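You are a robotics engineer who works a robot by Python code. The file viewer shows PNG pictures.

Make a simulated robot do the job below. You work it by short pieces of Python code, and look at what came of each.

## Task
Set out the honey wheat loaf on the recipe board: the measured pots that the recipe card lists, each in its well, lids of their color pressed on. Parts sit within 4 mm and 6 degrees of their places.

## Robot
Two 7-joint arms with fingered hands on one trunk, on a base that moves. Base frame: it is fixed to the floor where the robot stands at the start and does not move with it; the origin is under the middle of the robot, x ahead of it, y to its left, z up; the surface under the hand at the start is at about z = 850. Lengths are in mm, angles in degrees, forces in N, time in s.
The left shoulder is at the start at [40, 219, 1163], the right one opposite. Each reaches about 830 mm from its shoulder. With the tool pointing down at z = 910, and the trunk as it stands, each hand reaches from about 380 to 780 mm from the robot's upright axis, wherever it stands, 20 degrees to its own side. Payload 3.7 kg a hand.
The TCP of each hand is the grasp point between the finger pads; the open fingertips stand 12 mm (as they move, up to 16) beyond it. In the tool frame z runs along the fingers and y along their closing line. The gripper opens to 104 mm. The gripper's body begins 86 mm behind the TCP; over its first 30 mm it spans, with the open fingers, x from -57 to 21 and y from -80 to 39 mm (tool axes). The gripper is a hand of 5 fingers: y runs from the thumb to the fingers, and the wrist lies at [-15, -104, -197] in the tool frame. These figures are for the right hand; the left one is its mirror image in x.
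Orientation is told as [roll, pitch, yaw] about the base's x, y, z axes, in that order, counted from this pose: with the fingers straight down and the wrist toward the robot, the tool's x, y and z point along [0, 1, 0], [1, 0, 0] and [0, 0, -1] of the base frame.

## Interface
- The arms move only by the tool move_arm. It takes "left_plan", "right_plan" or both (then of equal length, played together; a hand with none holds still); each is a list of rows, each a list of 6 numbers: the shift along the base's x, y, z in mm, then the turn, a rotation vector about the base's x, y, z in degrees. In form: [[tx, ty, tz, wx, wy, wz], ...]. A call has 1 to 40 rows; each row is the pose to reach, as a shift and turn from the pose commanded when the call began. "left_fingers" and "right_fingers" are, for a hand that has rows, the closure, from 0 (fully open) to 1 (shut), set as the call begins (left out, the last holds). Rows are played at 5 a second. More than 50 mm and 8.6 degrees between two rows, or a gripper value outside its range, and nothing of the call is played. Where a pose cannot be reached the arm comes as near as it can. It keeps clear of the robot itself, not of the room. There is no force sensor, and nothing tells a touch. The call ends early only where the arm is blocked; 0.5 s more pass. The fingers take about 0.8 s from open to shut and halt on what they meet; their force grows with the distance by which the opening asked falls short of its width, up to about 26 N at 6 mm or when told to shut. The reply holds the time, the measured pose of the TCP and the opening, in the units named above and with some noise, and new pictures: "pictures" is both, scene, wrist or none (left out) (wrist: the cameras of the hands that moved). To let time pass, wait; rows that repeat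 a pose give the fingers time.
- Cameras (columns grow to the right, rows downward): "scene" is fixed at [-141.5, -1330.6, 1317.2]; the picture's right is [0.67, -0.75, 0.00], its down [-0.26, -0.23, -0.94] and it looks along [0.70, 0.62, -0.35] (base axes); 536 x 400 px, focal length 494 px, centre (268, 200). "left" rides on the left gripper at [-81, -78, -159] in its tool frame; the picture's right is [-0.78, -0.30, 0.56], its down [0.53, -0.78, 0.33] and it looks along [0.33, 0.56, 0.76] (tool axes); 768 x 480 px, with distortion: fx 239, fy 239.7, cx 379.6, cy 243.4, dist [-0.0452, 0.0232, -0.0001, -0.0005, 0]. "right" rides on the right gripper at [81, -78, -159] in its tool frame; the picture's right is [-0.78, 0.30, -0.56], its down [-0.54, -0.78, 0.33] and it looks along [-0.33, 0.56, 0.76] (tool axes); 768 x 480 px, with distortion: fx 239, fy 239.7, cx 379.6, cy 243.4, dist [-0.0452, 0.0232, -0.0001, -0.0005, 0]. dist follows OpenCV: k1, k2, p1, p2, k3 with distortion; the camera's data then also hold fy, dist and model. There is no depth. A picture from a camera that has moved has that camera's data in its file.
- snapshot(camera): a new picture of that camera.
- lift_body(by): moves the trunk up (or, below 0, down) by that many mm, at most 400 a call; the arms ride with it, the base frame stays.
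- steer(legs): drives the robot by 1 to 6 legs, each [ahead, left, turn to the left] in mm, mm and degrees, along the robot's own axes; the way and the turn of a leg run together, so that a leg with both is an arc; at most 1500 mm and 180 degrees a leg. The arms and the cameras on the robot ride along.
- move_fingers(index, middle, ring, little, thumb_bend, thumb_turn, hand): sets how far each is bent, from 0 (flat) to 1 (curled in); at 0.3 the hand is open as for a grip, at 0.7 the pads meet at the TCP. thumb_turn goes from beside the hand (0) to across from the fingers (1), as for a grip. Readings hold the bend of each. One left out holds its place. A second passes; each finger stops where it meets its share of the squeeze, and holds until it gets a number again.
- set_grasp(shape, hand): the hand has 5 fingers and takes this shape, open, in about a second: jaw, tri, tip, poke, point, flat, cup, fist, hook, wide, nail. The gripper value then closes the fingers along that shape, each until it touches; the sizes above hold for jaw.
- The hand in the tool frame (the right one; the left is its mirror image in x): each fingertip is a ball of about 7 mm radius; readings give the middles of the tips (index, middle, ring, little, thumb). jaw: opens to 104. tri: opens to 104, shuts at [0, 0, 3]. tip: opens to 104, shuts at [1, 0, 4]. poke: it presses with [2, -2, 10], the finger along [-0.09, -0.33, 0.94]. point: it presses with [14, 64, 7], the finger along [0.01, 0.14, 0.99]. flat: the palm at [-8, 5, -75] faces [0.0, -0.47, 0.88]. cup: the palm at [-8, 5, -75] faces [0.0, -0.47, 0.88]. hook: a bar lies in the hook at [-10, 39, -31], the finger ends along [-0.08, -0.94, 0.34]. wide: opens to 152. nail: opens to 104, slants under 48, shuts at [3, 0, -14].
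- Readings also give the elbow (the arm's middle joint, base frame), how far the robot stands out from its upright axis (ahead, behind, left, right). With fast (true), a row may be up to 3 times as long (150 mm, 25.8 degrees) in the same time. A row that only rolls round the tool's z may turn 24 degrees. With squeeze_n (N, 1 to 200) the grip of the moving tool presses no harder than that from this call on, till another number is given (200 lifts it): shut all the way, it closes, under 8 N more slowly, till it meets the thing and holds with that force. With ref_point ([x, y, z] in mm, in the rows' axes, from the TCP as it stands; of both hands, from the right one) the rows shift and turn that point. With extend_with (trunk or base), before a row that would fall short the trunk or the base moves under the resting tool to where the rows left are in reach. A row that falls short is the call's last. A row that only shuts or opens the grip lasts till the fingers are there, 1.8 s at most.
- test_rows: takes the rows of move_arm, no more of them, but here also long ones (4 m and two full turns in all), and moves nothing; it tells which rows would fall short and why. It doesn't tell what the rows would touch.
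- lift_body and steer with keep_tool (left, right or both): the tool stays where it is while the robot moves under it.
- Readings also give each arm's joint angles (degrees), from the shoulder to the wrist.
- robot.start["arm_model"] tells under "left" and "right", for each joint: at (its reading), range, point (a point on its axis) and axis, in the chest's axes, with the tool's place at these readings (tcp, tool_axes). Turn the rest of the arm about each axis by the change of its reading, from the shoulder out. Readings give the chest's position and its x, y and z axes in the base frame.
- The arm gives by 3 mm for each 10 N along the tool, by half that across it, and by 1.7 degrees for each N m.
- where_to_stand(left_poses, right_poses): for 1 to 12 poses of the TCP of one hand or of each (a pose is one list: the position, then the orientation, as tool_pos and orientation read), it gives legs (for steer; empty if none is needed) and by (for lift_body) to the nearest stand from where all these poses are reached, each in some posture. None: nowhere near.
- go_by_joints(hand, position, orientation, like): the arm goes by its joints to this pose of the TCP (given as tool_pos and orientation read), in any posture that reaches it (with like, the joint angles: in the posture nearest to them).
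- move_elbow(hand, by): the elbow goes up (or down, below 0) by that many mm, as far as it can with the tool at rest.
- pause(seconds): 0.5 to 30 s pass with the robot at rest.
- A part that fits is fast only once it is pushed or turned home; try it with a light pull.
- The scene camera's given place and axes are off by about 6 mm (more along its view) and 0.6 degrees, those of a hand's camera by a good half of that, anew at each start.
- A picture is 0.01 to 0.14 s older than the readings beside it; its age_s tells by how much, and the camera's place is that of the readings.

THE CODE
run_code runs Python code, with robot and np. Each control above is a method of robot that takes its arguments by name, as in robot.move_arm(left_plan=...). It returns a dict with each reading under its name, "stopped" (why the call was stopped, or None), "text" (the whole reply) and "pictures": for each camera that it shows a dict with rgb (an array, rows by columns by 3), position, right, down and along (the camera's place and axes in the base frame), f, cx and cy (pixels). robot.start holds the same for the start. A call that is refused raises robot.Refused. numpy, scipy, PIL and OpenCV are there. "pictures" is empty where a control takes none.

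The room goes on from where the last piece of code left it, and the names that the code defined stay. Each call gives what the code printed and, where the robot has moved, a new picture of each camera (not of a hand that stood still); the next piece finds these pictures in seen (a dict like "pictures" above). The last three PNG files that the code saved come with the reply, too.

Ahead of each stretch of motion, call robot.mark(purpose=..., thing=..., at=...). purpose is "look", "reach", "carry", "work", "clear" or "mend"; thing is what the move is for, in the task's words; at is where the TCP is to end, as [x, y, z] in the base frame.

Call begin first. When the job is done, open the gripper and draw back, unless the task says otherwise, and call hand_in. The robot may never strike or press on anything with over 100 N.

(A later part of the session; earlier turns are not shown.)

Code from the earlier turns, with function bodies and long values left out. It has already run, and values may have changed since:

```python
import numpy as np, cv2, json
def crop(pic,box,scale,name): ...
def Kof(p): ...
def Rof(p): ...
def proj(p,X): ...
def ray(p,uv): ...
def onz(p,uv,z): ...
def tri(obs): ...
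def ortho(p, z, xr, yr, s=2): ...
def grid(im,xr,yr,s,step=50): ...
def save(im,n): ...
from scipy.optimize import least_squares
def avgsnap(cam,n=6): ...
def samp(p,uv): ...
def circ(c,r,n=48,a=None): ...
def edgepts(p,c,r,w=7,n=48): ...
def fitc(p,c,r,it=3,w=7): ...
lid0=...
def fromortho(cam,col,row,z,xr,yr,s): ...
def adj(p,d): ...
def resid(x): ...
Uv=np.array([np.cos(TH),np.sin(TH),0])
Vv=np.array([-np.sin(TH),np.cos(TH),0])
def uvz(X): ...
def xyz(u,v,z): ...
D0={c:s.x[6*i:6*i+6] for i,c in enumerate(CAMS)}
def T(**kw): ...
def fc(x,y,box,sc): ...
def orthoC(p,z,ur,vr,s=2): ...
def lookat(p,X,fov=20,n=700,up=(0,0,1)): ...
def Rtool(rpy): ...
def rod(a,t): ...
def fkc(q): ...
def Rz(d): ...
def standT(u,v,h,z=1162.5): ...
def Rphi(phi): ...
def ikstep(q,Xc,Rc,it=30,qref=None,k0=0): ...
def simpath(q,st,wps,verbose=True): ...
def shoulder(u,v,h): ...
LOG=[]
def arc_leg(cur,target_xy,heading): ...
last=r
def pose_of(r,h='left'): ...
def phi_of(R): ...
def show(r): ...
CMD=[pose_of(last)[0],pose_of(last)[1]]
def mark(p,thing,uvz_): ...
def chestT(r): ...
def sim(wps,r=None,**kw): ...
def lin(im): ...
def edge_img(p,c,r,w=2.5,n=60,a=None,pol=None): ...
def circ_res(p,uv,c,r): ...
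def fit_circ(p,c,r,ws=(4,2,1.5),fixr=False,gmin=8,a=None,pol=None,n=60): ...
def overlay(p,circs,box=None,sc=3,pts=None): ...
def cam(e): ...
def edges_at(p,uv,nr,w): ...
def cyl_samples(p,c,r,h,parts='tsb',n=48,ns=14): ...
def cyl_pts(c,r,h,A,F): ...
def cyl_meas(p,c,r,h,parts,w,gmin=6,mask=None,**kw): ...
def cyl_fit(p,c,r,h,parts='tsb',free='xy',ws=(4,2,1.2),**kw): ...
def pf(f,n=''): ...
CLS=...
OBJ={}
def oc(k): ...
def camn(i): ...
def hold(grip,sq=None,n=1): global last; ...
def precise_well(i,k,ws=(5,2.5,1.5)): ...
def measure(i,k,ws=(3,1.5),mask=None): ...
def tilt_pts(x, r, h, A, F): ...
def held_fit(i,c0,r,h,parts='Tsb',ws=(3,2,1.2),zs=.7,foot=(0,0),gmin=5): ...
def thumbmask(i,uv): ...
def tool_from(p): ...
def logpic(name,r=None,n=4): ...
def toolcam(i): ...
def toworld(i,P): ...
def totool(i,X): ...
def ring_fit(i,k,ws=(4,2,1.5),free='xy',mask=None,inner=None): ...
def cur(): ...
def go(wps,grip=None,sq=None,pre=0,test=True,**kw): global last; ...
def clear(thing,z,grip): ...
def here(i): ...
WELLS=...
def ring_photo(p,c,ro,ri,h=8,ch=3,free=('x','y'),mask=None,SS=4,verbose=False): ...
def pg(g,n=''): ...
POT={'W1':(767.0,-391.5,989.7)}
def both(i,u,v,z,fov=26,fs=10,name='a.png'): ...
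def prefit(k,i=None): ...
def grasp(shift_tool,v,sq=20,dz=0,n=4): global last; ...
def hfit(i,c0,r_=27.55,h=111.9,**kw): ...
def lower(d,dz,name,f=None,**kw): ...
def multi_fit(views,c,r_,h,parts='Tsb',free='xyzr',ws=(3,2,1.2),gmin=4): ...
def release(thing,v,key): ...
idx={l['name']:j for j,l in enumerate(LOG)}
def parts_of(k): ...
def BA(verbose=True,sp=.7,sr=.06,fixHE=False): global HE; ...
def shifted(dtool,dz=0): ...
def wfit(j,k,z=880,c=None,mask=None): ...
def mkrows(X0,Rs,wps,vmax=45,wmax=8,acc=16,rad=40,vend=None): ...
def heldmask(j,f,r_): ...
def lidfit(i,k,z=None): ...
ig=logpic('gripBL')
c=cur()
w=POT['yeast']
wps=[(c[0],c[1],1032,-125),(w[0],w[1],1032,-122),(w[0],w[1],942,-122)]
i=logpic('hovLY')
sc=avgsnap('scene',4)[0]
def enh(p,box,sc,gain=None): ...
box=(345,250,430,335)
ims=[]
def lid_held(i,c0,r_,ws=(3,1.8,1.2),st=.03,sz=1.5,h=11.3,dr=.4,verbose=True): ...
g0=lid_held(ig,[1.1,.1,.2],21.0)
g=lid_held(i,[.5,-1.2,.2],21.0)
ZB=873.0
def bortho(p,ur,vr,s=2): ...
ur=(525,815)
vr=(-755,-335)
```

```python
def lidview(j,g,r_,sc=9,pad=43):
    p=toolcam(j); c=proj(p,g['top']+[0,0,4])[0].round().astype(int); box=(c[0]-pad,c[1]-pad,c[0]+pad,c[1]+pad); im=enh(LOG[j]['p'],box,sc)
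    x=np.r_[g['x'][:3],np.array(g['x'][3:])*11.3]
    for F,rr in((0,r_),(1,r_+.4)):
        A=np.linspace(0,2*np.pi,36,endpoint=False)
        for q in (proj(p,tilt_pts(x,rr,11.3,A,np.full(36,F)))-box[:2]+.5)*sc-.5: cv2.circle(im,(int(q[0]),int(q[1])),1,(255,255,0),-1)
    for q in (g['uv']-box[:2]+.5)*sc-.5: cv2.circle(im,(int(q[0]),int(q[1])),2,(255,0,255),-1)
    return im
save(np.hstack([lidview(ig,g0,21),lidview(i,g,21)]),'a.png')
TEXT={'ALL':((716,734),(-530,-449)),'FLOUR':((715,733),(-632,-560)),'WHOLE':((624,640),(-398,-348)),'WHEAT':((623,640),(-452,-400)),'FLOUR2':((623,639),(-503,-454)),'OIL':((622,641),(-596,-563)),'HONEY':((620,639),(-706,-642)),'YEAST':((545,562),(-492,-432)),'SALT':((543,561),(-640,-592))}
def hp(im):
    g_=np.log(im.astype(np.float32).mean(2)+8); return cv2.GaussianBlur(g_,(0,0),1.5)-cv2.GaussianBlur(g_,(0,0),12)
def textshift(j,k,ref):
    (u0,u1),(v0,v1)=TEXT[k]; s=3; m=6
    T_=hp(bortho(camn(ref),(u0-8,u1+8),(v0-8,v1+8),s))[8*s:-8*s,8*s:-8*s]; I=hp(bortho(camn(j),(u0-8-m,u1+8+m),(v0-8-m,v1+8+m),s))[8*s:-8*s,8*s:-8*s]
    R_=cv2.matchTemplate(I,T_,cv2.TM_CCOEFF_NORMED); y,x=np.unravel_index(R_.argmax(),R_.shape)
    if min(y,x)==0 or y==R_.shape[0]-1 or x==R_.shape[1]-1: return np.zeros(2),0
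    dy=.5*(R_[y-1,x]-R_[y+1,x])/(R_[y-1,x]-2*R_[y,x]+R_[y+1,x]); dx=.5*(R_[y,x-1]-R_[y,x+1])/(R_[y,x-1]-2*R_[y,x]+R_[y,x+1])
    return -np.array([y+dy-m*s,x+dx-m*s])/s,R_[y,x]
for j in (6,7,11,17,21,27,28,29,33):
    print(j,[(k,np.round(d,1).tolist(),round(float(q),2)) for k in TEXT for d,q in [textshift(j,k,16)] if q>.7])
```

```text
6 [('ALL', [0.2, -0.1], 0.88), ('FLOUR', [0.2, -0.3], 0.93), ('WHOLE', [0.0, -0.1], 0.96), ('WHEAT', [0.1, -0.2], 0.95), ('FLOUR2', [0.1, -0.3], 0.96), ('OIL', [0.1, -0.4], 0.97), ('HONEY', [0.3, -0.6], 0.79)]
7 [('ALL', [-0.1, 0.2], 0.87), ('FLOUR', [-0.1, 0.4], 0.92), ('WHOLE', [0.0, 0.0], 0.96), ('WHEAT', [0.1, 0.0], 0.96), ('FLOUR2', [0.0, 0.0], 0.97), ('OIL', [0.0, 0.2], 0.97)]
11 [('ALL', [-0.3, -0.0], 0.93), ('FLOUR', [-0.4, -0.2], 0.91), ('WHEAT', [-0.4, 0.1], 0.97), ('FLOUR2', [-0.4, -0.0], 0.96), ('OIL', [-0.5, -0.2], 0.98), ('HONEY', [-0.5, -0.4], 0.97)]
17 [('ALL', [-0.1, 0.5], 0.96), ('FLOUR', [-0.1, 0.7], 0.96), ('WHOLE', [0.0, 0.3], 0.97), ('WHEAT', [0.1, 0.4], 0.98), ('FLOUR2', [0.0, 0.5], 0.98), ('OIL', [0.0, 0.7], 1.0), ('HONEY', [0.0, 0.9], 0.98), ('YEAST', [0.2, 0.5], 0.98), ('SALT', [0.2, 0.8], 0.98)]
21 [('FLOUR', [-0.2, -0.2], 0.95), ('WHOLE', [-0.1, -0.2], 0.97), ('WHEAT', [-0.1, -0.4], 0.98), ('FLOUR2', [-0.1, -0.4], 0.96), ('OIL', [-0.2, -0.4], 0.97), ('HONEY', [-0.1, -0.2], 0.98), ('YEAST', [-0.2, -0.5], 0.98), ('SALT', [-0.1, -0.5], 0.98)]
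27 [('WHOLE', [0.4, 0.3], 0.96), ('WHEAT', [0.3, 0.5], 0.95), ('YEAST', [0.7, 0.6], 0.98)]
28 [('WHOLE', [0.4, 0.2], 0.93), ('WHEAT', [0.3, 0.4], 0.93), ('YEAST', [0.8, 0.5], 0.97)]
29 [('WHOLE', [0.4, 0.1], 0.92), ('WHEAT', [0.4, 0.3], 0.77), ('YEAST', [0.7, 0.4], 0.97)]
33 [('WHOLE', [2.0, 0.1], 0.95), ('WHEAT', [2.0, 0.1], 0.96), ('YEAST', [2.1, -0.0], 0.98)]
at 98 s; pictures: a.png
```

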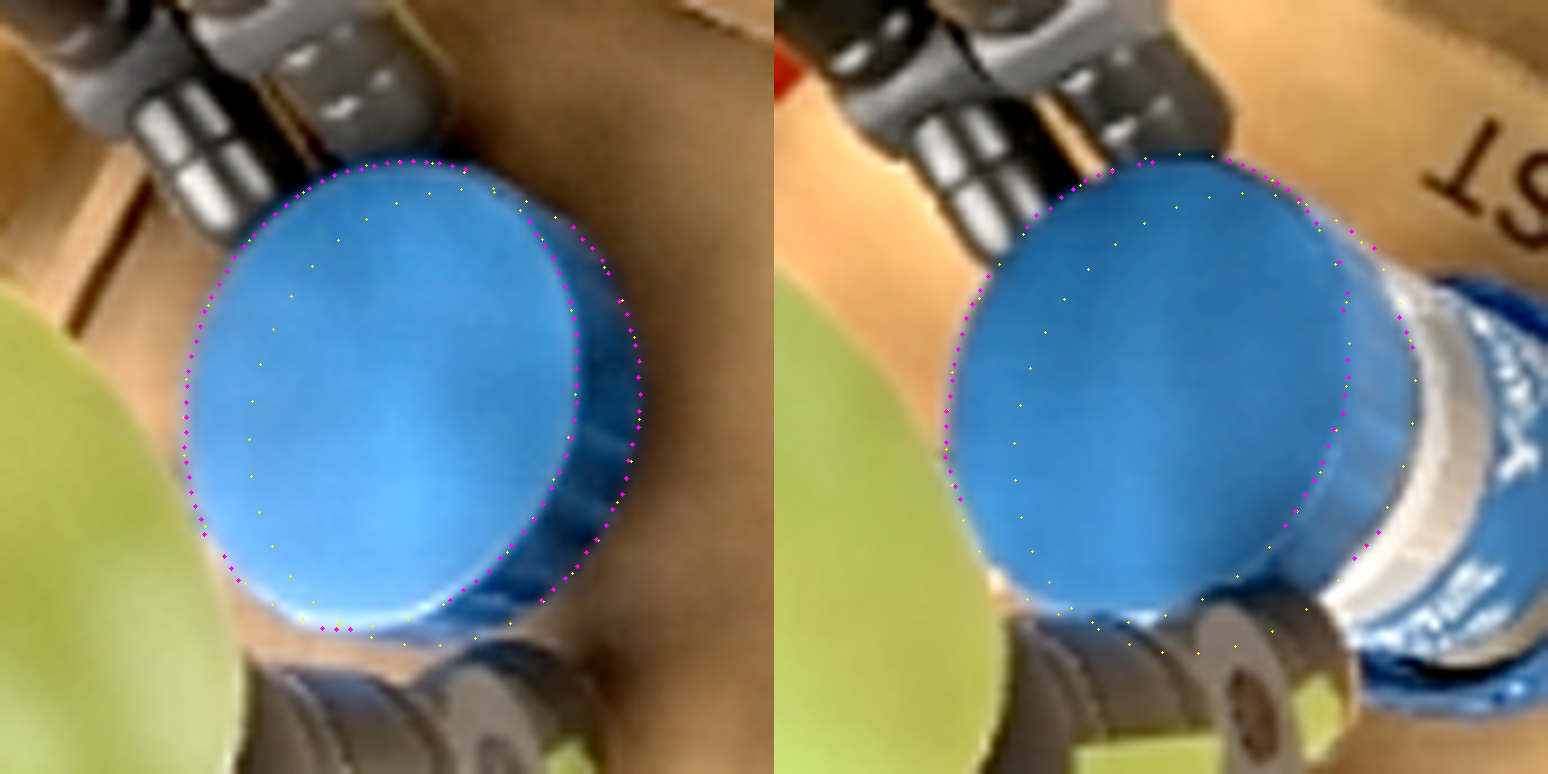

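```python
def hand_on_board(j,ref=16):
    """camera position from the lettering: returns the correction to subtract from things measured in picture j"""
    d=[dd for k in TEXT for dd,q in [textshift(j,k,ref)] if q>.85]
    return np.median(d,0) if d else None
def lidpic(j,key,r_,g,z=None,name='a.png'):
    sc=avgsnap('scene',4)[0]; w=POT[key]
    a=lidview(j,g,r_,7,50 if r_>27 else 50); b=lookat(adj(sc,D0['scene']),xyz(w[0],w[1],w[2]),6,700)['rgb']
    save(np.hstack([a,b]),name)
mark('work','blue lid',(*POT['yeast'][:2],918))
j=lower((-.7,-1.9),-19.5,'onLY'); print(last['left_fingertips'],hand_on_board(j)); g1=lid_held(j,[.5,-1.4,-.8],21.0); lidpic(j,'yeast',21,g1)
```

```text
t 98.9 stop None uvz [ 584.3 -465.7  922.8] phi -122.1 rp [-0.1, 0.0] w 35.6 q [78.0, 10.4, -73.8, 51.7, 97.5, -65.7, -45.1] elbow [ 592.  -94. 1109.] chest z 1169.3
hand [ 585.3 -463.9  922.3 -122.2] cmd [ 586.5 -465.1  922.5]
[[-9.3, 22.7, 4.4], [7.8, 23.1, 3.7], [25.0, -4.3, -64.3], [37.4, -6.0, -68.8], [-0.3, -27.7, 2.8]] [-0.00212696  0.92356622]
lid in tool [-1.4 -3.8 -5.5] tilt [-0.1 -4.9] n 62 77 top [ 586.1 -459.9  927.8] mouth [ 586.6 -459.1  916.5] hand [ 585.3 -463.9  922.3 -122.2]
at 99 s; pictures: scene, left, a.png
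```

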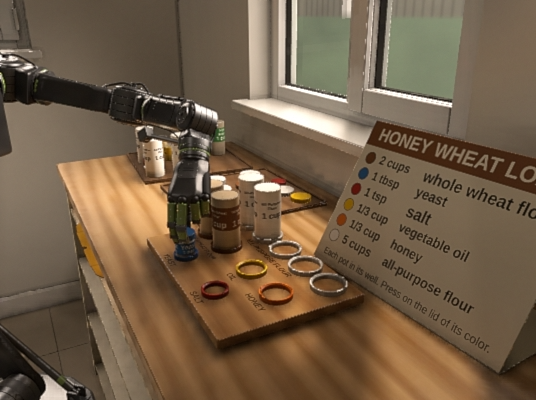

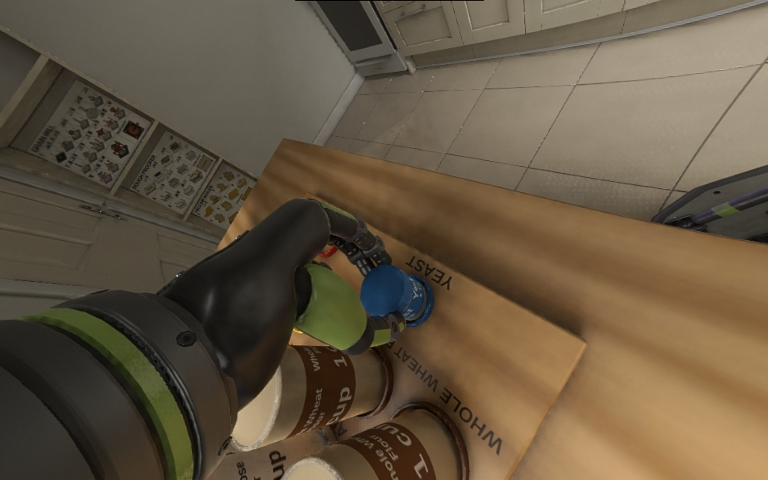

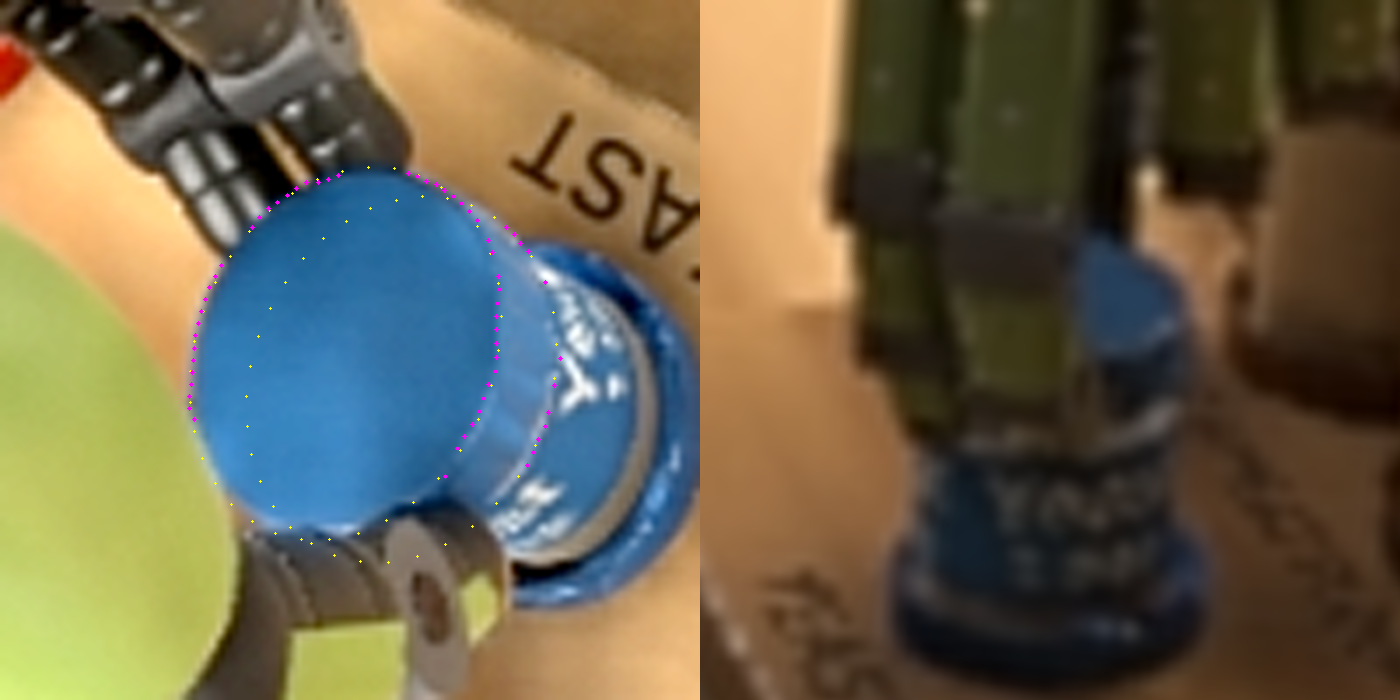

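```python
j0=j; c=cur(); go([c+[0,0,-10,0]],acc=4,vend=3); j=logpic('pushLY'); print(here(j),uvz(CMD[0]).round(1),last['left_fingertips'],hand_on_board(j))
box=(345,250,440,335); save(np.hstack([enh(LOG[k]['p'],box,5) for k in (33,j0,j)]),'b.png')
g1=lid_held(j,[.5,-1.4,-.8],21.0); lidpic(j,'yeast',21,g1)
```

```text
t 100.0 stop None uvz [ 586.3 -465.   918.3] phi -122.1 rp [-0.1, -0.3] w 36.2 q [77.4, 10.1, -73.5, 51.0, 97.4, -65.2, -45.9] elbow [ 593.  -97. 1103.] chest z 1169.9
[ 585.1 -465.7  918.3 -122. ] [ 586.5 -465.1  912.5] [[-9.1, 22.4, 4.2], [7.8, 23.1, 3.7], [24.5, -3.7, -64.9], [36.9, -5.6, -69.3], [-0.1, -28.8, 3.2]] [ 0.40366551 -0.60877275]
lid in tool [ 1.  -1.6 -1.6] tilt [ 1.  -0.2] n 66 87 top [ 586.8 -464.9  919.9] mouth [ 586.9 -465.   908.6] hand [ 585.1 -465.7  918.3 -122. ]
at 100 s; pictures: scene, left, b.png, a.png
```

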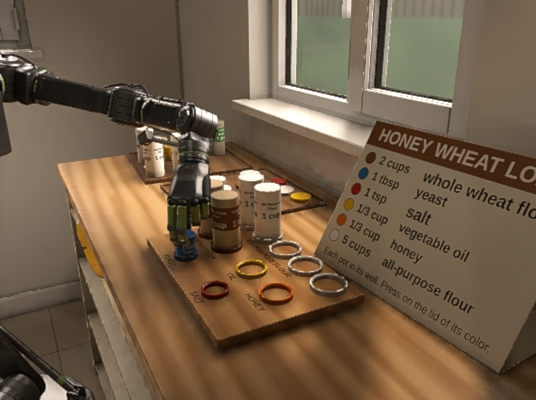

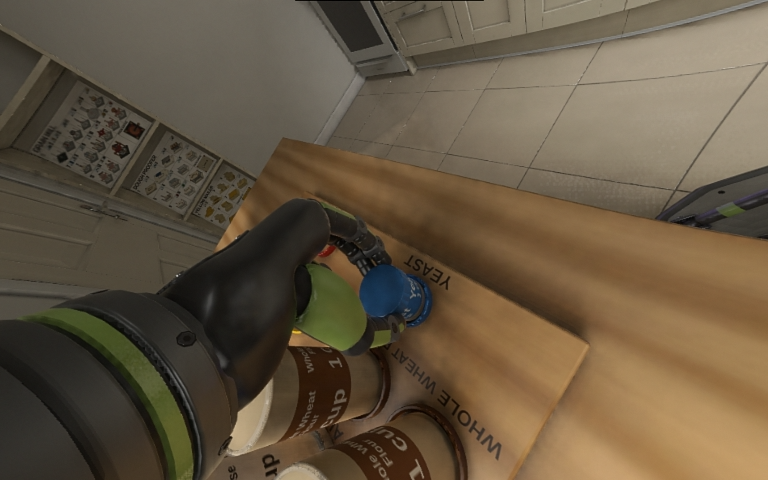

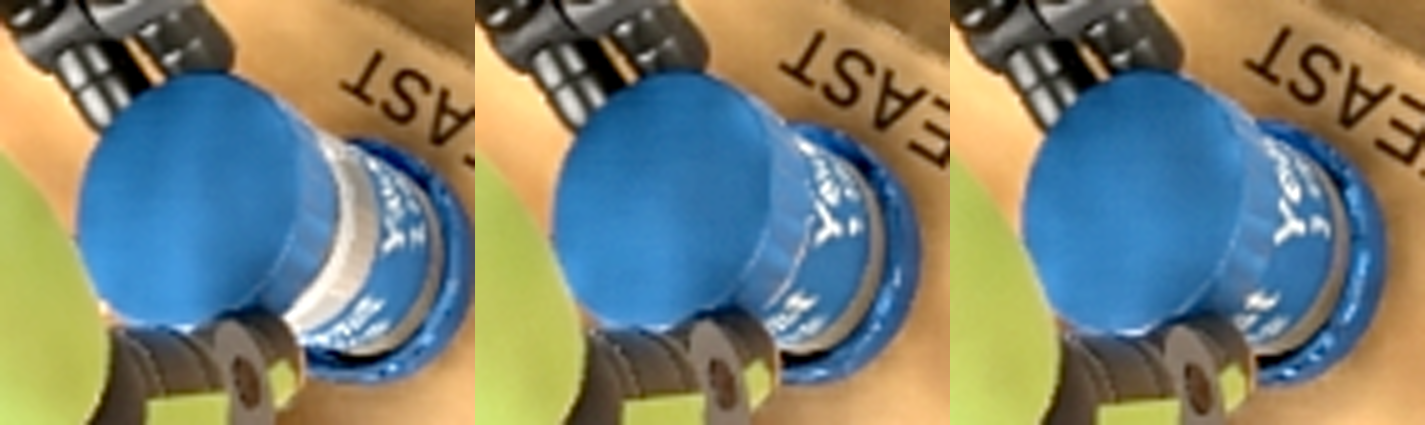

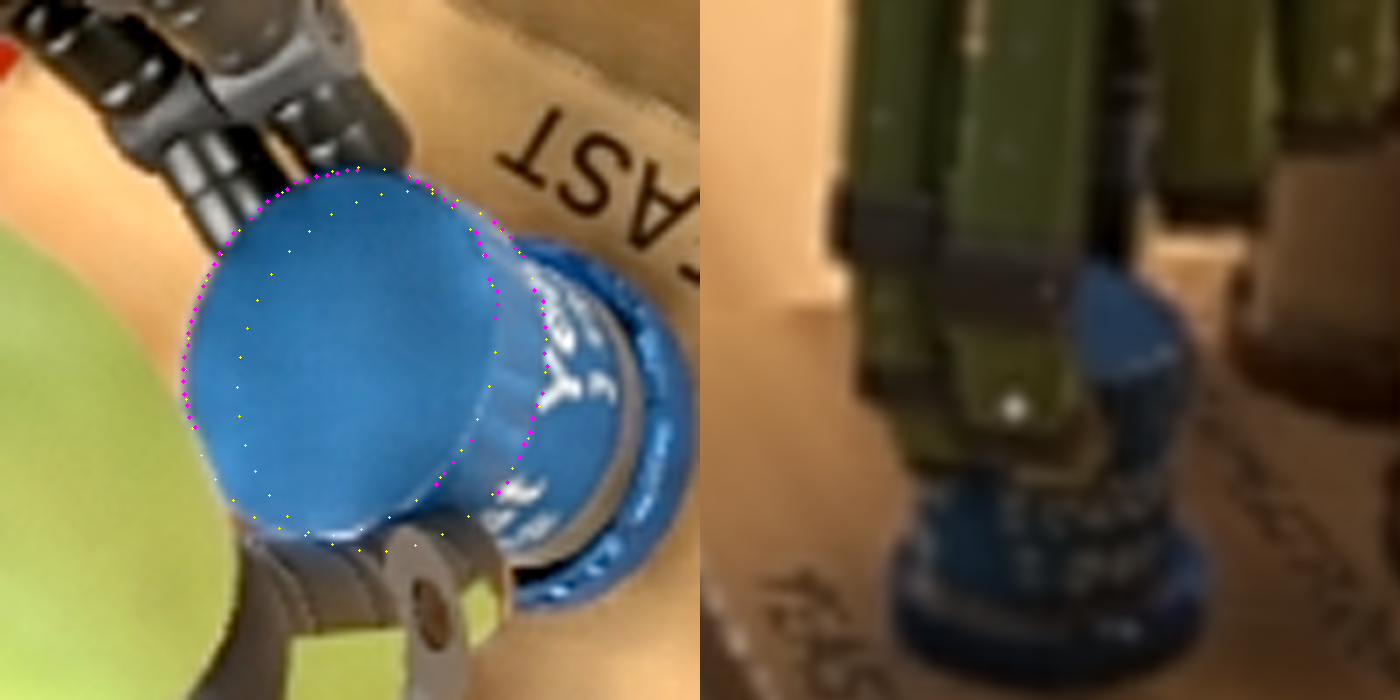

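```python
j0=j; c=cur(); go([c+[0,0,-6,0]],acc=3,vend=3); j=logpic('pushLY2',n=8); print(here(j),uvz(CMD[0]).round(1),last['left_fingertips'],hand_on_board(j))
box=(350,250,440,335); save(np.hstack([enh(LOG[k]['p'],box,8) for k in (j0,j)]),'b.png')
g1=lid_held(j,[.5,-1.4,-1.6],21.0); lidpic(j,'yeast',21,g1)
```

```text
t 100.9 stop None uvz [ 584.2 -466.9  912.1] phi -122.0 rp [-0.1, -0.2] w 35.5 q [76.9, 9.8, -73.5, 50.3, 97.2, -65.0, -46.4] elbow [ 589.  -99. 1104.] chest z 1169.8
[ 586.2 -467.   912.9 -122. ] [ 586.5 -465.1  906.5] [[-8.6, 22.9, 4.5], [8.0, 23.0, 3.6], [24.5, -3.7, -64.9], [36.8, -4.8, -70.3], [-0.1, -28.8, 3.2]] [ 0.95841545 -1.21151417]
lid in tool [ 2.1  0.3 -1.9] tilt [0.4 3.8] n 53 72 top [ 587.8 -468.4  914.8] mouth [ 587.4 -469.1  903.5] hand [ 586.2 -467.   912.9 -122. ]
at 101 s; pictures: scene, left, b.png, a.png
```

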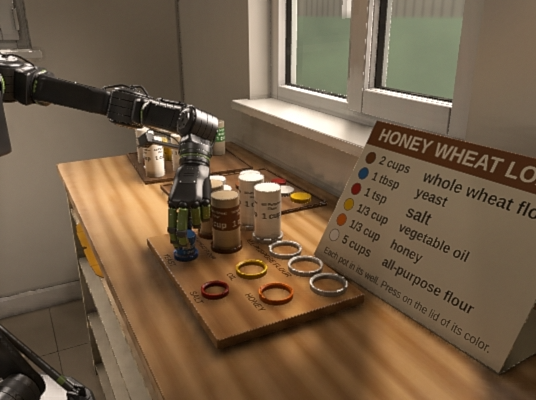

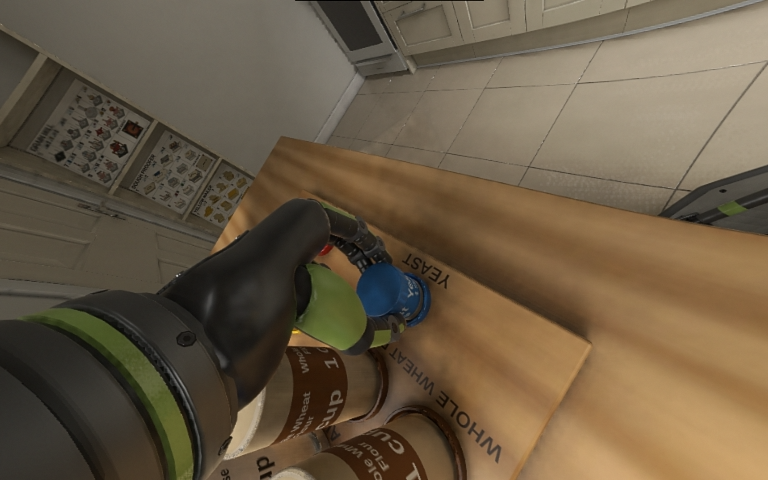

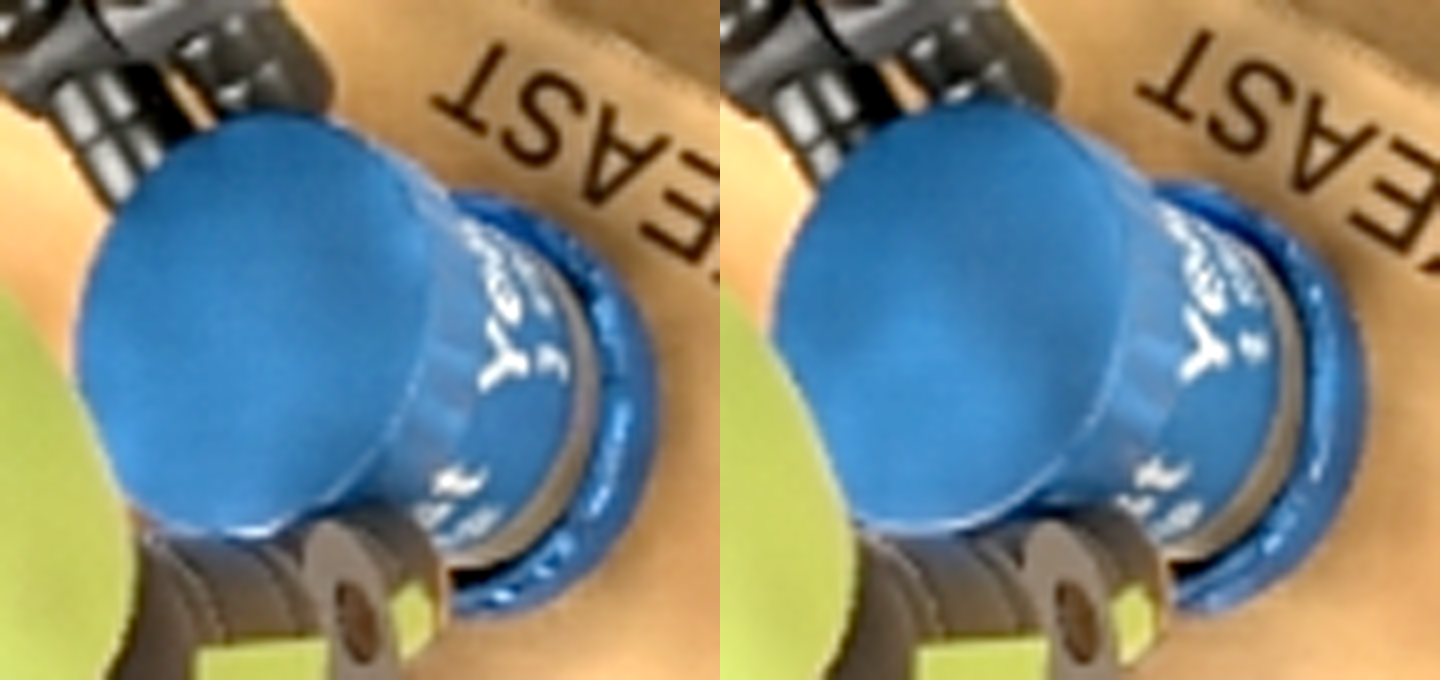

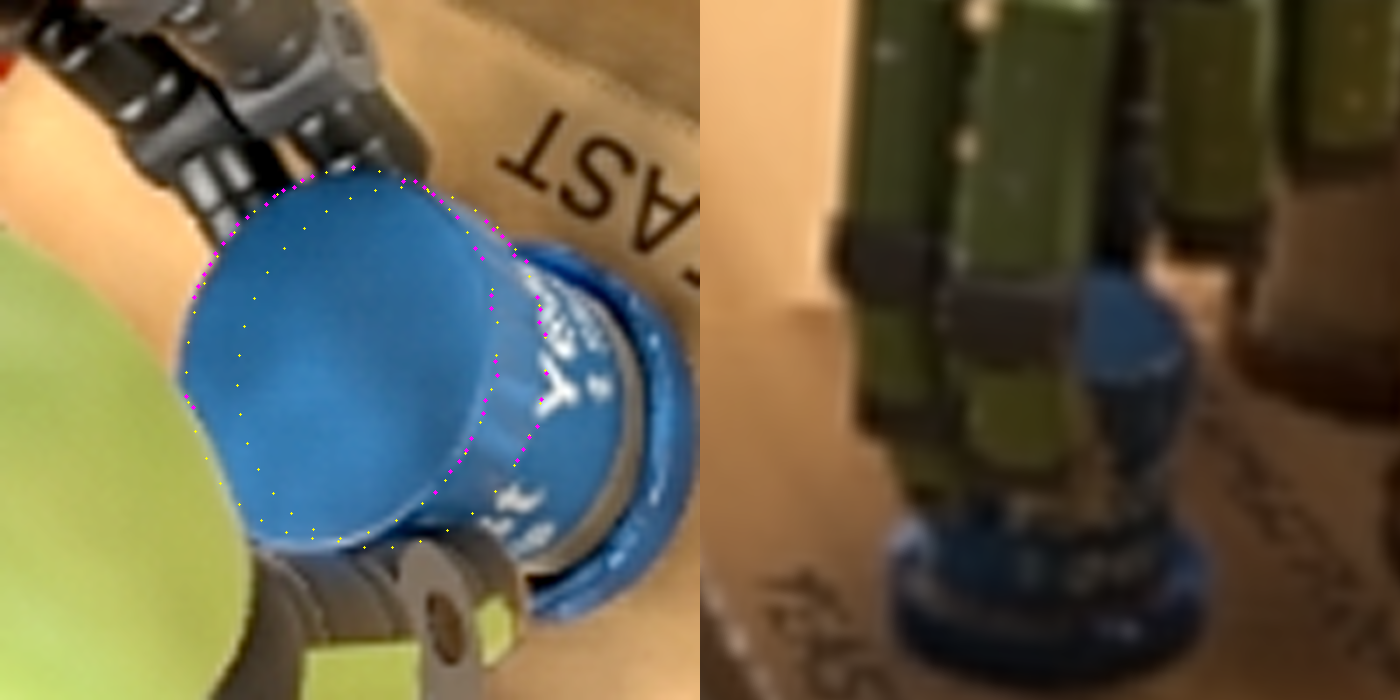

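```python
c=cur(); mark('work','blue lid',(c[0],c[1],930))
go([(587.2,-463.2,938,c[3])],grip=.48,pre=2,acc=10); ja=logpic('afterPushY',n=8); scA=avgsnap('scene',8)[0]
def lid_on(j,key,r_,z0=None,free='xyz'):
    w=POT[key]; d=hand_on_board(j); d=np.zeros(2) if d is None else d
    f=cyl_fit(camn(j),xyz(w[0]+d[0],w[1]+d[1],w[2]+(2.5 if z0 is None else z0)),r_,0,'T',free,ws=(4,2,1.3),gmin=4,n=90,mask=lambda A,F,uv:~thumbmask(j,uv))
    c_=uvz(f['c'])-[d[0],d[1],0]; p=camn(j); o=uvz(p['position'])-[d[0],d[1],0]; v=c_-o
    t=((np.array(w[:2])-o[:2])@v[:2])/(v[:2]@v[:2]); on=o+t*v
    print(key,'lid top free fit',c_.round(1),'on pot axis',on.round(1),'n',f['n'],f['N'],'shift',d.round(1)); return f,on
f,on=lid_on(ja,'yeast',21.0)
a=overlay(camn(ja),[],(345,240,455,340),7,f['uv']); b=lookat(adj(scA,D0['scene']),xyz(587,-463,910),6,700)['rgb']; save(np.hstack([a,b]),'a.png')
```

```text
t 103.0 stop None uvz [ 587.  -463.9  937.1] phi -122.0 rp [-0.2, 0.0] w 53.9 q [79.1, 10.7, -72.5, 52.2, 97.1, -67.4, -44.2] elbow [ 598.  -94. 1116.] chest z 1169.9
yeast lid top free fit [ 587.3 -462.7  922. ] on pot axis [ 587.4 -463.1  921.2] n 78 80 shift [-0.6  0. ]
at 103 s; pictures: scene, left, a.png
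```

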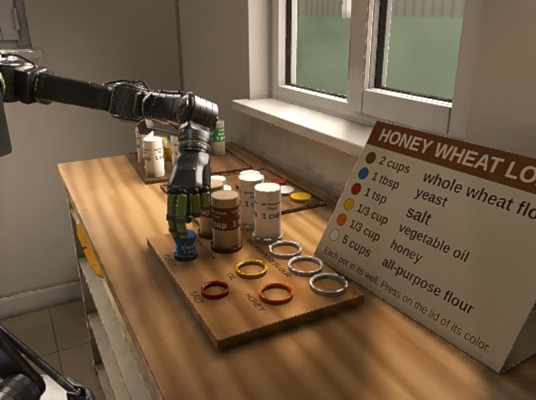

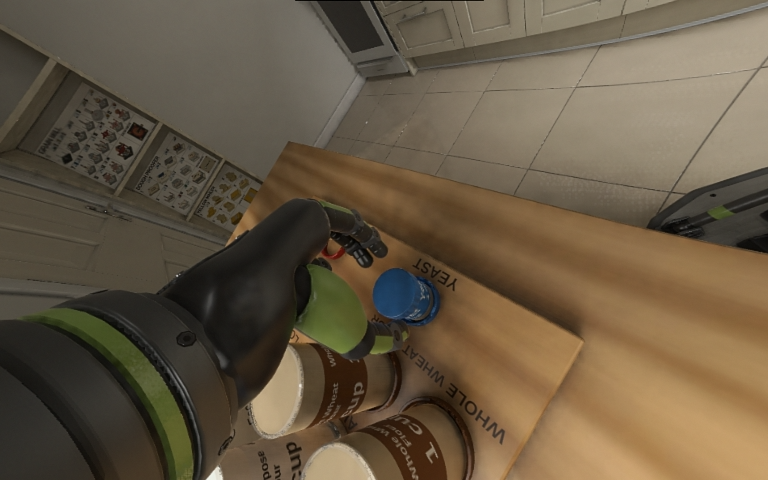

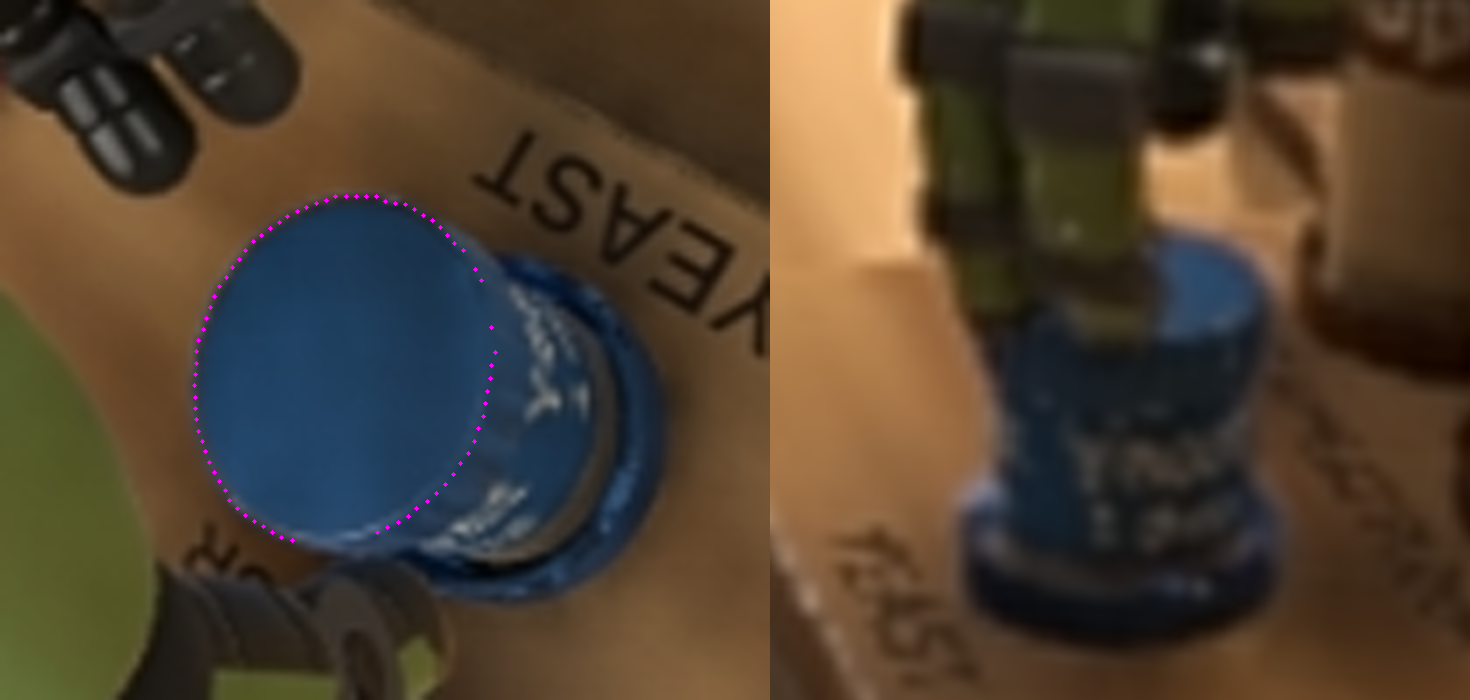

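```python
c=cur(); zt=919.5
go([(c[0],c[1],zt+11+2,c[3]),(c[0],c[1],zt+11-11,c[3])],grip=.92,sq=200,pre=3,acc=4,vend=3,vmax=5,rad=1); jp=logpic('pressY'); print(here(jp),uvz(CMD[0]).round(1),last['left_fingertips'])
scP=avgsnap('scene',8)[0]
mark('clear','blue lid',(c[0],c[1],938))
go([(c[0],c[1],938,c[3])],acc=10); jb=logpic('afterPressY',n=8); scB=avgsnap('scene',8)[0]
f,on=lid_on(jb,'yeast',21.0)
box=(350,250,445,335)
save(np.hstack([enh(LOG[k]['p'],box,5) for k in (ja,jp,jb)]),'a.png')
save(np.hstack([lookat(adj(s_,D0['scene']),xyz(587,-463,910),5,500)['rgb'] for s_ in (scA,scP,scB)]),'b.png')
```

```text
t 105.9 stop None uvz [ 585.6 -463.2  932. ] phi -122.0 rp [0.1, -0.2] w 9.1 q [78.3, 10.3, -72.4, 51.7, 96.6, -66.8, -44.8] elbow [ 591.  -97. 1110.] chest z 1169.2
[ 584.8 -463.8  932.1 -122.1] [ 587.2 -463.2  919.5] [[-6.8, 11.0, 4.6], [7.5, 10.6, 3.7], [24.2, -7.3, -55.3], [36.1, -8.0, -61.2], [0.4, -12.7, 3.7]]
t 106.8 stop None uvz [ 584.9 -462.9  937.5] phi -122.1 rp [-0.2, 0.0] w 8.3 q [80.0, 11.1, -74.5, 52.7, 98.9, -66.6, -44.0] elbow [ 595.  -95. 1120.] chest z 1167.2
yeast lid top free fit [ 585.8 -458.3  921.3] on pot axis [ 586.9 -463.3  913.1] n 40 48 shift [-1.4 -0.3]
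at 107 s; pictures: scene, left, a.png, b.png
```

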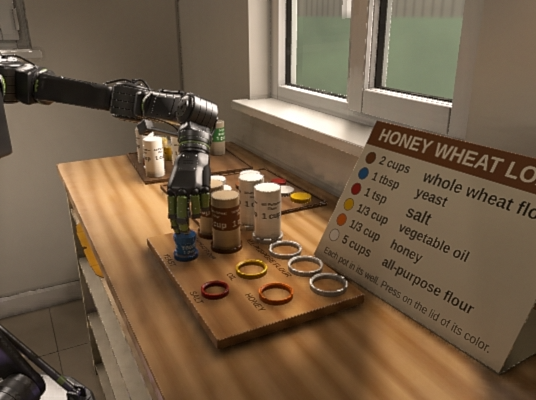

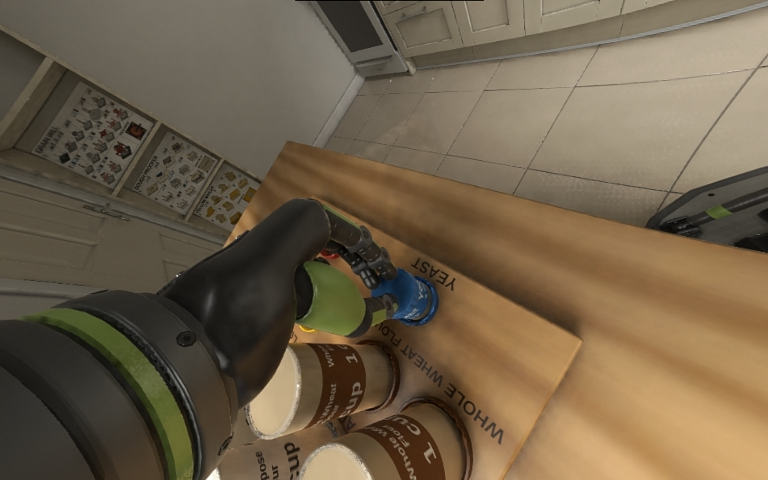

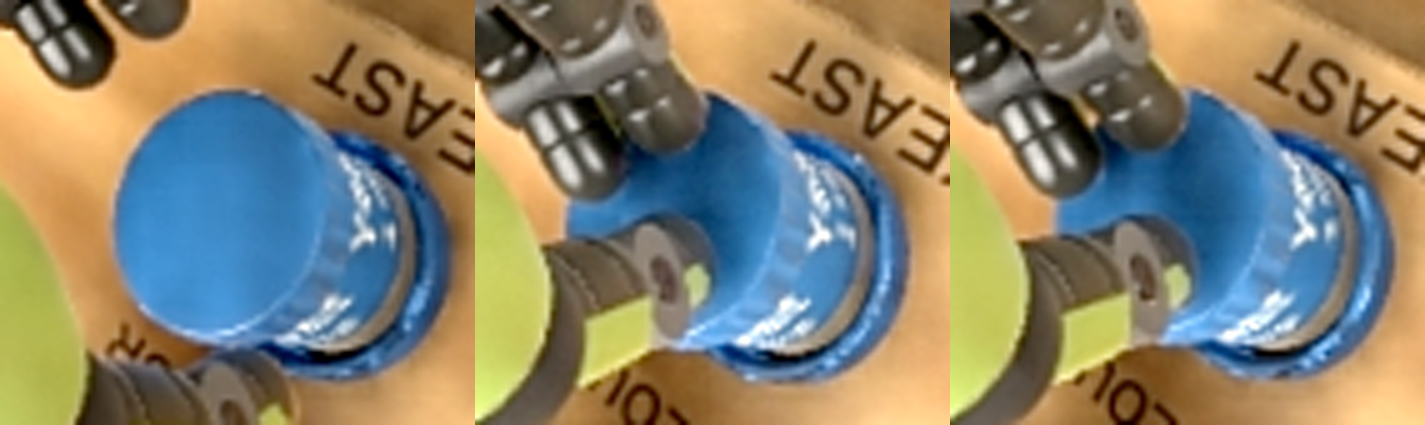

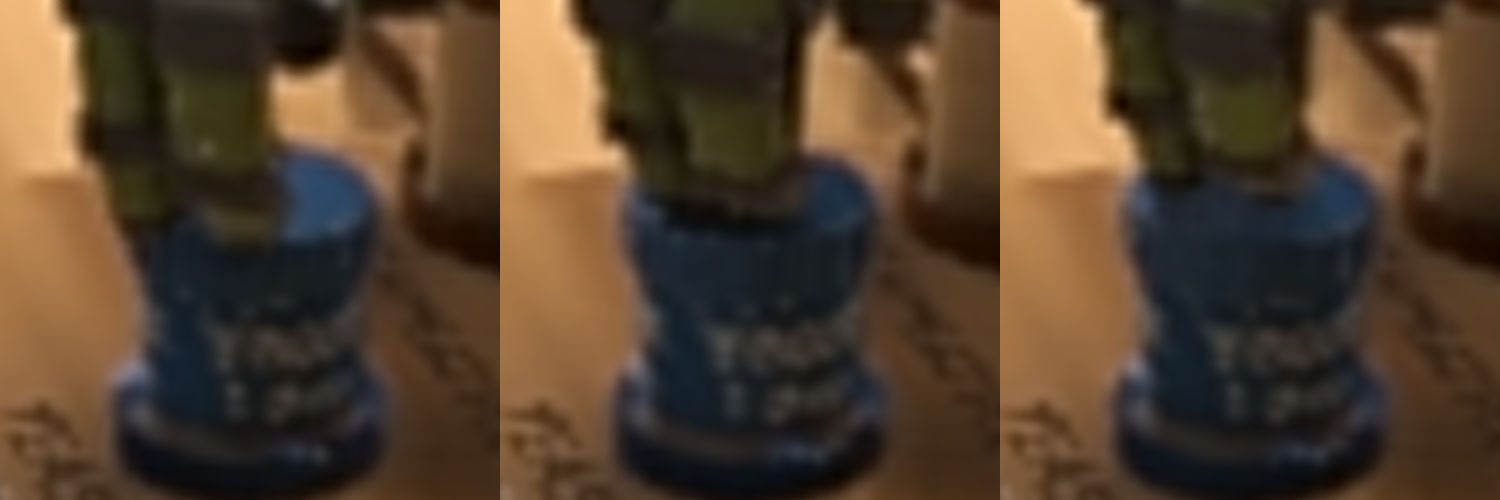

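```python
def tm(A,B,box,m=3,s=6):
    f=lambda im,b:cv2.resize(cv2.cvtColor(np.ascontiguousarray(im[b[1]:b[3],b[0]:b[2]]),cv2.COLOR_RGB2GRAY).astype(np.float32),None,fx=s,fy=s,interpolation=cv2.INTER_CUBIC)
    R_=cv2.matchTemplate(f(B,(box[0]-m,box[1]-m,box[2]+m,box[3]+m)),f(A,box),cv2.TM_CCOEFF_NORMED); y,x=np.unravel_index(R_.argmax(),R_.shape); return (round(x/s-m,2),round(y/s-m,2),round(float(R_.max()),2))
A_,B_=LOG[ja]['p']['rgb'],LOG[jb]['p']['rgb']
print('lid skirt',tm(A_,B_,(407,285,417,308),4),'label',tm(A_,B_,(420,284,431,304),4),'ring',tm(A_,B_,(432,290,444,312),4))
LIDS={k:uvz(oc('lid'+k)[0])[:2] for k in lid0 if k!='BL'}; LRO={k:CLS[OBJ['lid'+k]['cls']]['r']+.4 for k in lid0}
TRAY={'A':(694.7,116.5,27.5,972),'B':(712.3,269,27.5,972),'C':(785.5,128.9,27.5,972),'G':(955.3,251.5,27.5,972),'honey':(814.5,200,24,920),'oil1':(796,264,24,920),'oil2':(780,352,24,920),'salt1':(703,197,19,902),'salt2':(712,347,19,902)}
WELLS.update({'W1':(768.7,-389.2),'W2':(768,-466),'Br1':(674.4,-388.6),'Br2':(673.4,-465.5)})
BOARD={k:(*WELLS[k],30,991) for k in('W1','W2','Br1','Br2')}; BOARD['yeast']=(587,-463,21.4,921)
def handspheres(op):
    yo=op/2+7; S_=[]
    for x in(-8.7,8.5): S_+=[(x,yo,4,7),(x,yo+9,-14,8),(x,yo*.55+30,-38,9),(x,yo*.3+34,-60,10),(x,38,-85,11)]
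    S_+=[(0,-yo-1.5,3,9),(0,-yo-8,-15,10),(0,-yo-10,-35,11),(-5,-55,-70,16),(-5,-60,-100,18),(27,22,-42,9),(45,20,-52,9),(36,-7,-62,8),(25,-7,-55,8),(28,35,-85,11),(47,28,-92,11),(48,24,-72,10),(15,0,-105,25),(38,-10,-112,20),(15,-50,-128,32),(-81,-78,-165,22)]
    return np.array(S_,float)
def clearance(u,v,z,phi,op,skip=()):
    S_=handspheres(op); P=uvz(xyz(u,v,z)+S_[:,:3]@Rphi(phi).T); rr=S_[:,3]; best=(1e9,'')
    obs={**{'L'+k:(*p,LRO[k],870.2) for k,p in LIDS.items()},**{'T'+k:o for k,o in TRAY.items()},**{'B'+k:o for k,o in BOARD.items()}}
    for k,(ou,ov,orr,oz) in obs.items():
        if k in skip: continue
        d=np.hypot(np.clip(np.hypot(P[:,0]-ou,P[:,1]-ov)-orr,0,None),np.clip(P[:,2]-oz,0,None))-rr
        best=min(best,(d.min(),k))
    if z<880:
        dd=np.minimum.reduce([P[:,0]-684,1011-P[:,0],5-P[:,1],P[:,1]+321]); d=np.hypot(np.clip(dd,0,None),np.clip(P[:,2]-861.5,0,None))-rr; best=min(best,(d.min(),'rim'))
    # card: a plane leaning back from its foot line; sill
    m=P[:,1]<-525; 
    if m.any(): best=min(best,((((834+(-546-P[m,1])*.062)+(P[m,2]-851)*.36-P[m,0])*.94-rr[m]).min(),'card'))
    d=np.hypot(np.clip(1036-P[:,0],0,None),np.clip(abs(P[:,2]-1014)-15,0,None))-rr; best=min(best,(d.min(),'sill'))
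    return round(float(best[0])),best[1]
for k in ['B1','B2','W1','W2','W3','W4','W5','Y1','O','R1']:
    print(k,LIDS[k].round(0),[(ph,clearance(*LIDS[k],870.7,ph,2*LRO[k]+10,('L'+k,))[0]) for ph in range(-90,61,10)])
print(tri([(camn(11),(188,137)),(camn(21),(171,147)),(camn(7),(222,17))])[0]@np.array([Uv,Vv,[0,0,1]]).T)
```

```text
lid skirt (np.float64(-0.83), np.float64(-0.5), 0.65) label (np.float64(-1.67), np.float64(-0.67), 0.95) ring (np.float64(-1.67), np.float64(0.5), 0.89)
B1 [ 727. -100.] [(-90, -3), (-80, -1), (-70, 4), (-60, 10), (-50, 7), (-40, 2), (-30, -1), (-20, -3), (-10, -3), (0, -3), (10, -3), (20, -3), (30, -1), (40, 2), (50, 7), (60, 4)]
B2 [ 887. -118.] [(-90, 9), (-80, 8), (-70, 9), (-60, 13), (-50, 16), (-40, 15), (-30, 8), (-20, 3), (-10, -1), (0, -3), (10, -1), (20, 3), (30, 9), (40, 11), (50, 11), (60, 11)]
W1 [ 727. -197.] [(-90, 13), (-80, 14), (-70, 18), (-60, 14), (-50, 8), (-40, 3), (-30, -1), (-20, -2), (-10, -3), (0, -3), (10, -3), (20, -2), (30, -1), (40, 3), (50, 8), (60, 14)]
W2 [827. -37.] [(-90, -3), (-80, -3), (-70, -3), (-60, -1), (-50, 2), (-40, 6), (-30, 12), (-20, 19), (-10, 17), (0, 18), (10, 20), (20, 13), (30, 8), (40, 3), (50, 0), (60, -2)]
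W3 [ 807. -117.] [(-90, 2), (-80, 0), (-70, 1), (-60, 4), (-50, 10), (-40, 9), (-30, 4), (-20, 1), (-10, 0), (0, 2), (10, 0), (20, 1), (30, 4), (40, 10), (50, 6), (60, 3)]
W4 [938. -39.] [(-90, -3), (-80, -3), (-70, -2), (-60, 0), (-50, 4), (-40, 8), (-30, 14), (-20, 21), (-10, 24), (0, 24), (10, 22), (20, 16), (30, 10), (40, 5), (50, 1), (60, -1)]
W5 [ 953. -209.] [(-90, -7), (-80, -6), (-70, -7), (-60, -7), (-50, -3), (-40, 3), (-30, -1), (-20, -6), (-10, -7), (0, -5), (10, -1), (20, 6), (30, 11), (40, 7), (50, 3), (60, 2)]
Y1 [729. -24.] [(-90, -3), (-80, -3), (-70, -3), (-60, -3), (-50, -3), (-40, -2), (-30, 2), (-20, 1), (-10, -1), (0, -1), (10, -1), (20, 1), (30, -1), (40, -2), (50, -2), (60, -2)]
O [ 861. -272.] [(-90, 5), (-80, 4), (-70, 4), (-60, 6), (-50, 8), (-40, 12), (-30, 16), (-20, 21), (-10, 27), (0, 24), (10, 23), (20, 25), (30, 19), (40, 14), (50, 10), (60, 7)]
R1 [ 887. -197.] [(-90, 6), (-80, 7), (-70, 9), (-60, 6), (-50, 1), (-40, -3), (-30, -5), (-20, -5), (-10, -3), (0, -5), (10, -5), (20, -2), (30, 1), (40, 6), (50, 12), (60, 10)]
[ 976.29329222 -542.48903845 1112.94312879]
at 107 s; pictures: none, as the robot has not moved
```

```python
def vfor(op): return float(1-op/104)
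def path_clear(wps,op,skip=(),**kw):
    rows,Q=mkrows(CMD[0],CMD[1],wps,**{**kw,'vmax':12,'wmax':8*12/45,'acc':12,'vend':12}); b=min((clearance(*q,op,skip),tuple(q.round(0))) for q in Q[2:]); print('path clearance',b[0],[float(a) for a in b[1]]); return b[0][0]
def goto_lid(k,phi,thing,ztrav=1030,extra=10,via=None,pre=0,skip=()):
    L=LIDS[k]; c=cur(); op=2*LRO[k]+extra; mark('reach',thing,(*L,871))
    wps=[(c[0],c[1],max(ztrav,c[2]+8),c[3])]+(via or [])+[(*L,ztrav-20 if via is None else 930,phi),(*L,870.8,phi)]
    sim(wps,rad=40); cl=path_clear(wps,op,('L'+k,)+tuple(skip),rad=40); assert cl>=1
    go(wps,rad=40,grip=vfor(op),vend=7,pre=pre); i=logpic('pre'+k); f,t=lidfit(i,'lid'+k); print(last['left_fingertips']); return i,f,t
i,f,t=goto_lid('B1',-56,'brown lid',skip=('Byeast',))
save(overlay(camn(i),[],(320,200,470,370),6,f['uv']),'b.png')
```

```text
rows 16 q [ 69.  80. -86. 114.  61. -42.  31.] min [ 69.  11. -86.  52.  61. -73. -44.] max [ 88.  83. -73. 117. 101. -42.  31.] err 0.0 elbow [ 599.  267. 1143.] zmin 1126.0
path clearance (10, 'rim') [727.0, -100.0, 871.0, -56.0]
t 111.2 stop None uvz [ 725.7 -100.7  870.6] phi -56.1 rp [-0.1, -0.1] w 71.4 q [63.2, 79.9, -80.7, 113.8, 59.7, -42.8, 31.6] elbow [ 601.  267. 1142.] chest z 1172.1
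lidB1 (array([725.8, -98.5, 870.2]), 'r', np.float64(29.62), 'h', 0, 'n', 22, 30, 'e', np.float64(0.25))
in tool [ 2.2 -1.1  0.3] [ 724.6 -100.6  870.4  -56.1]
[[-9.3, 40.5, 4.2], [8.4, 42.5, 4.6], [24.2, -7.3, -55.3], [36.1, -8.0, -61.2], [-0.4, -42.1, 3.0]]
at 111 s; pictures: scene, left, b.png
```

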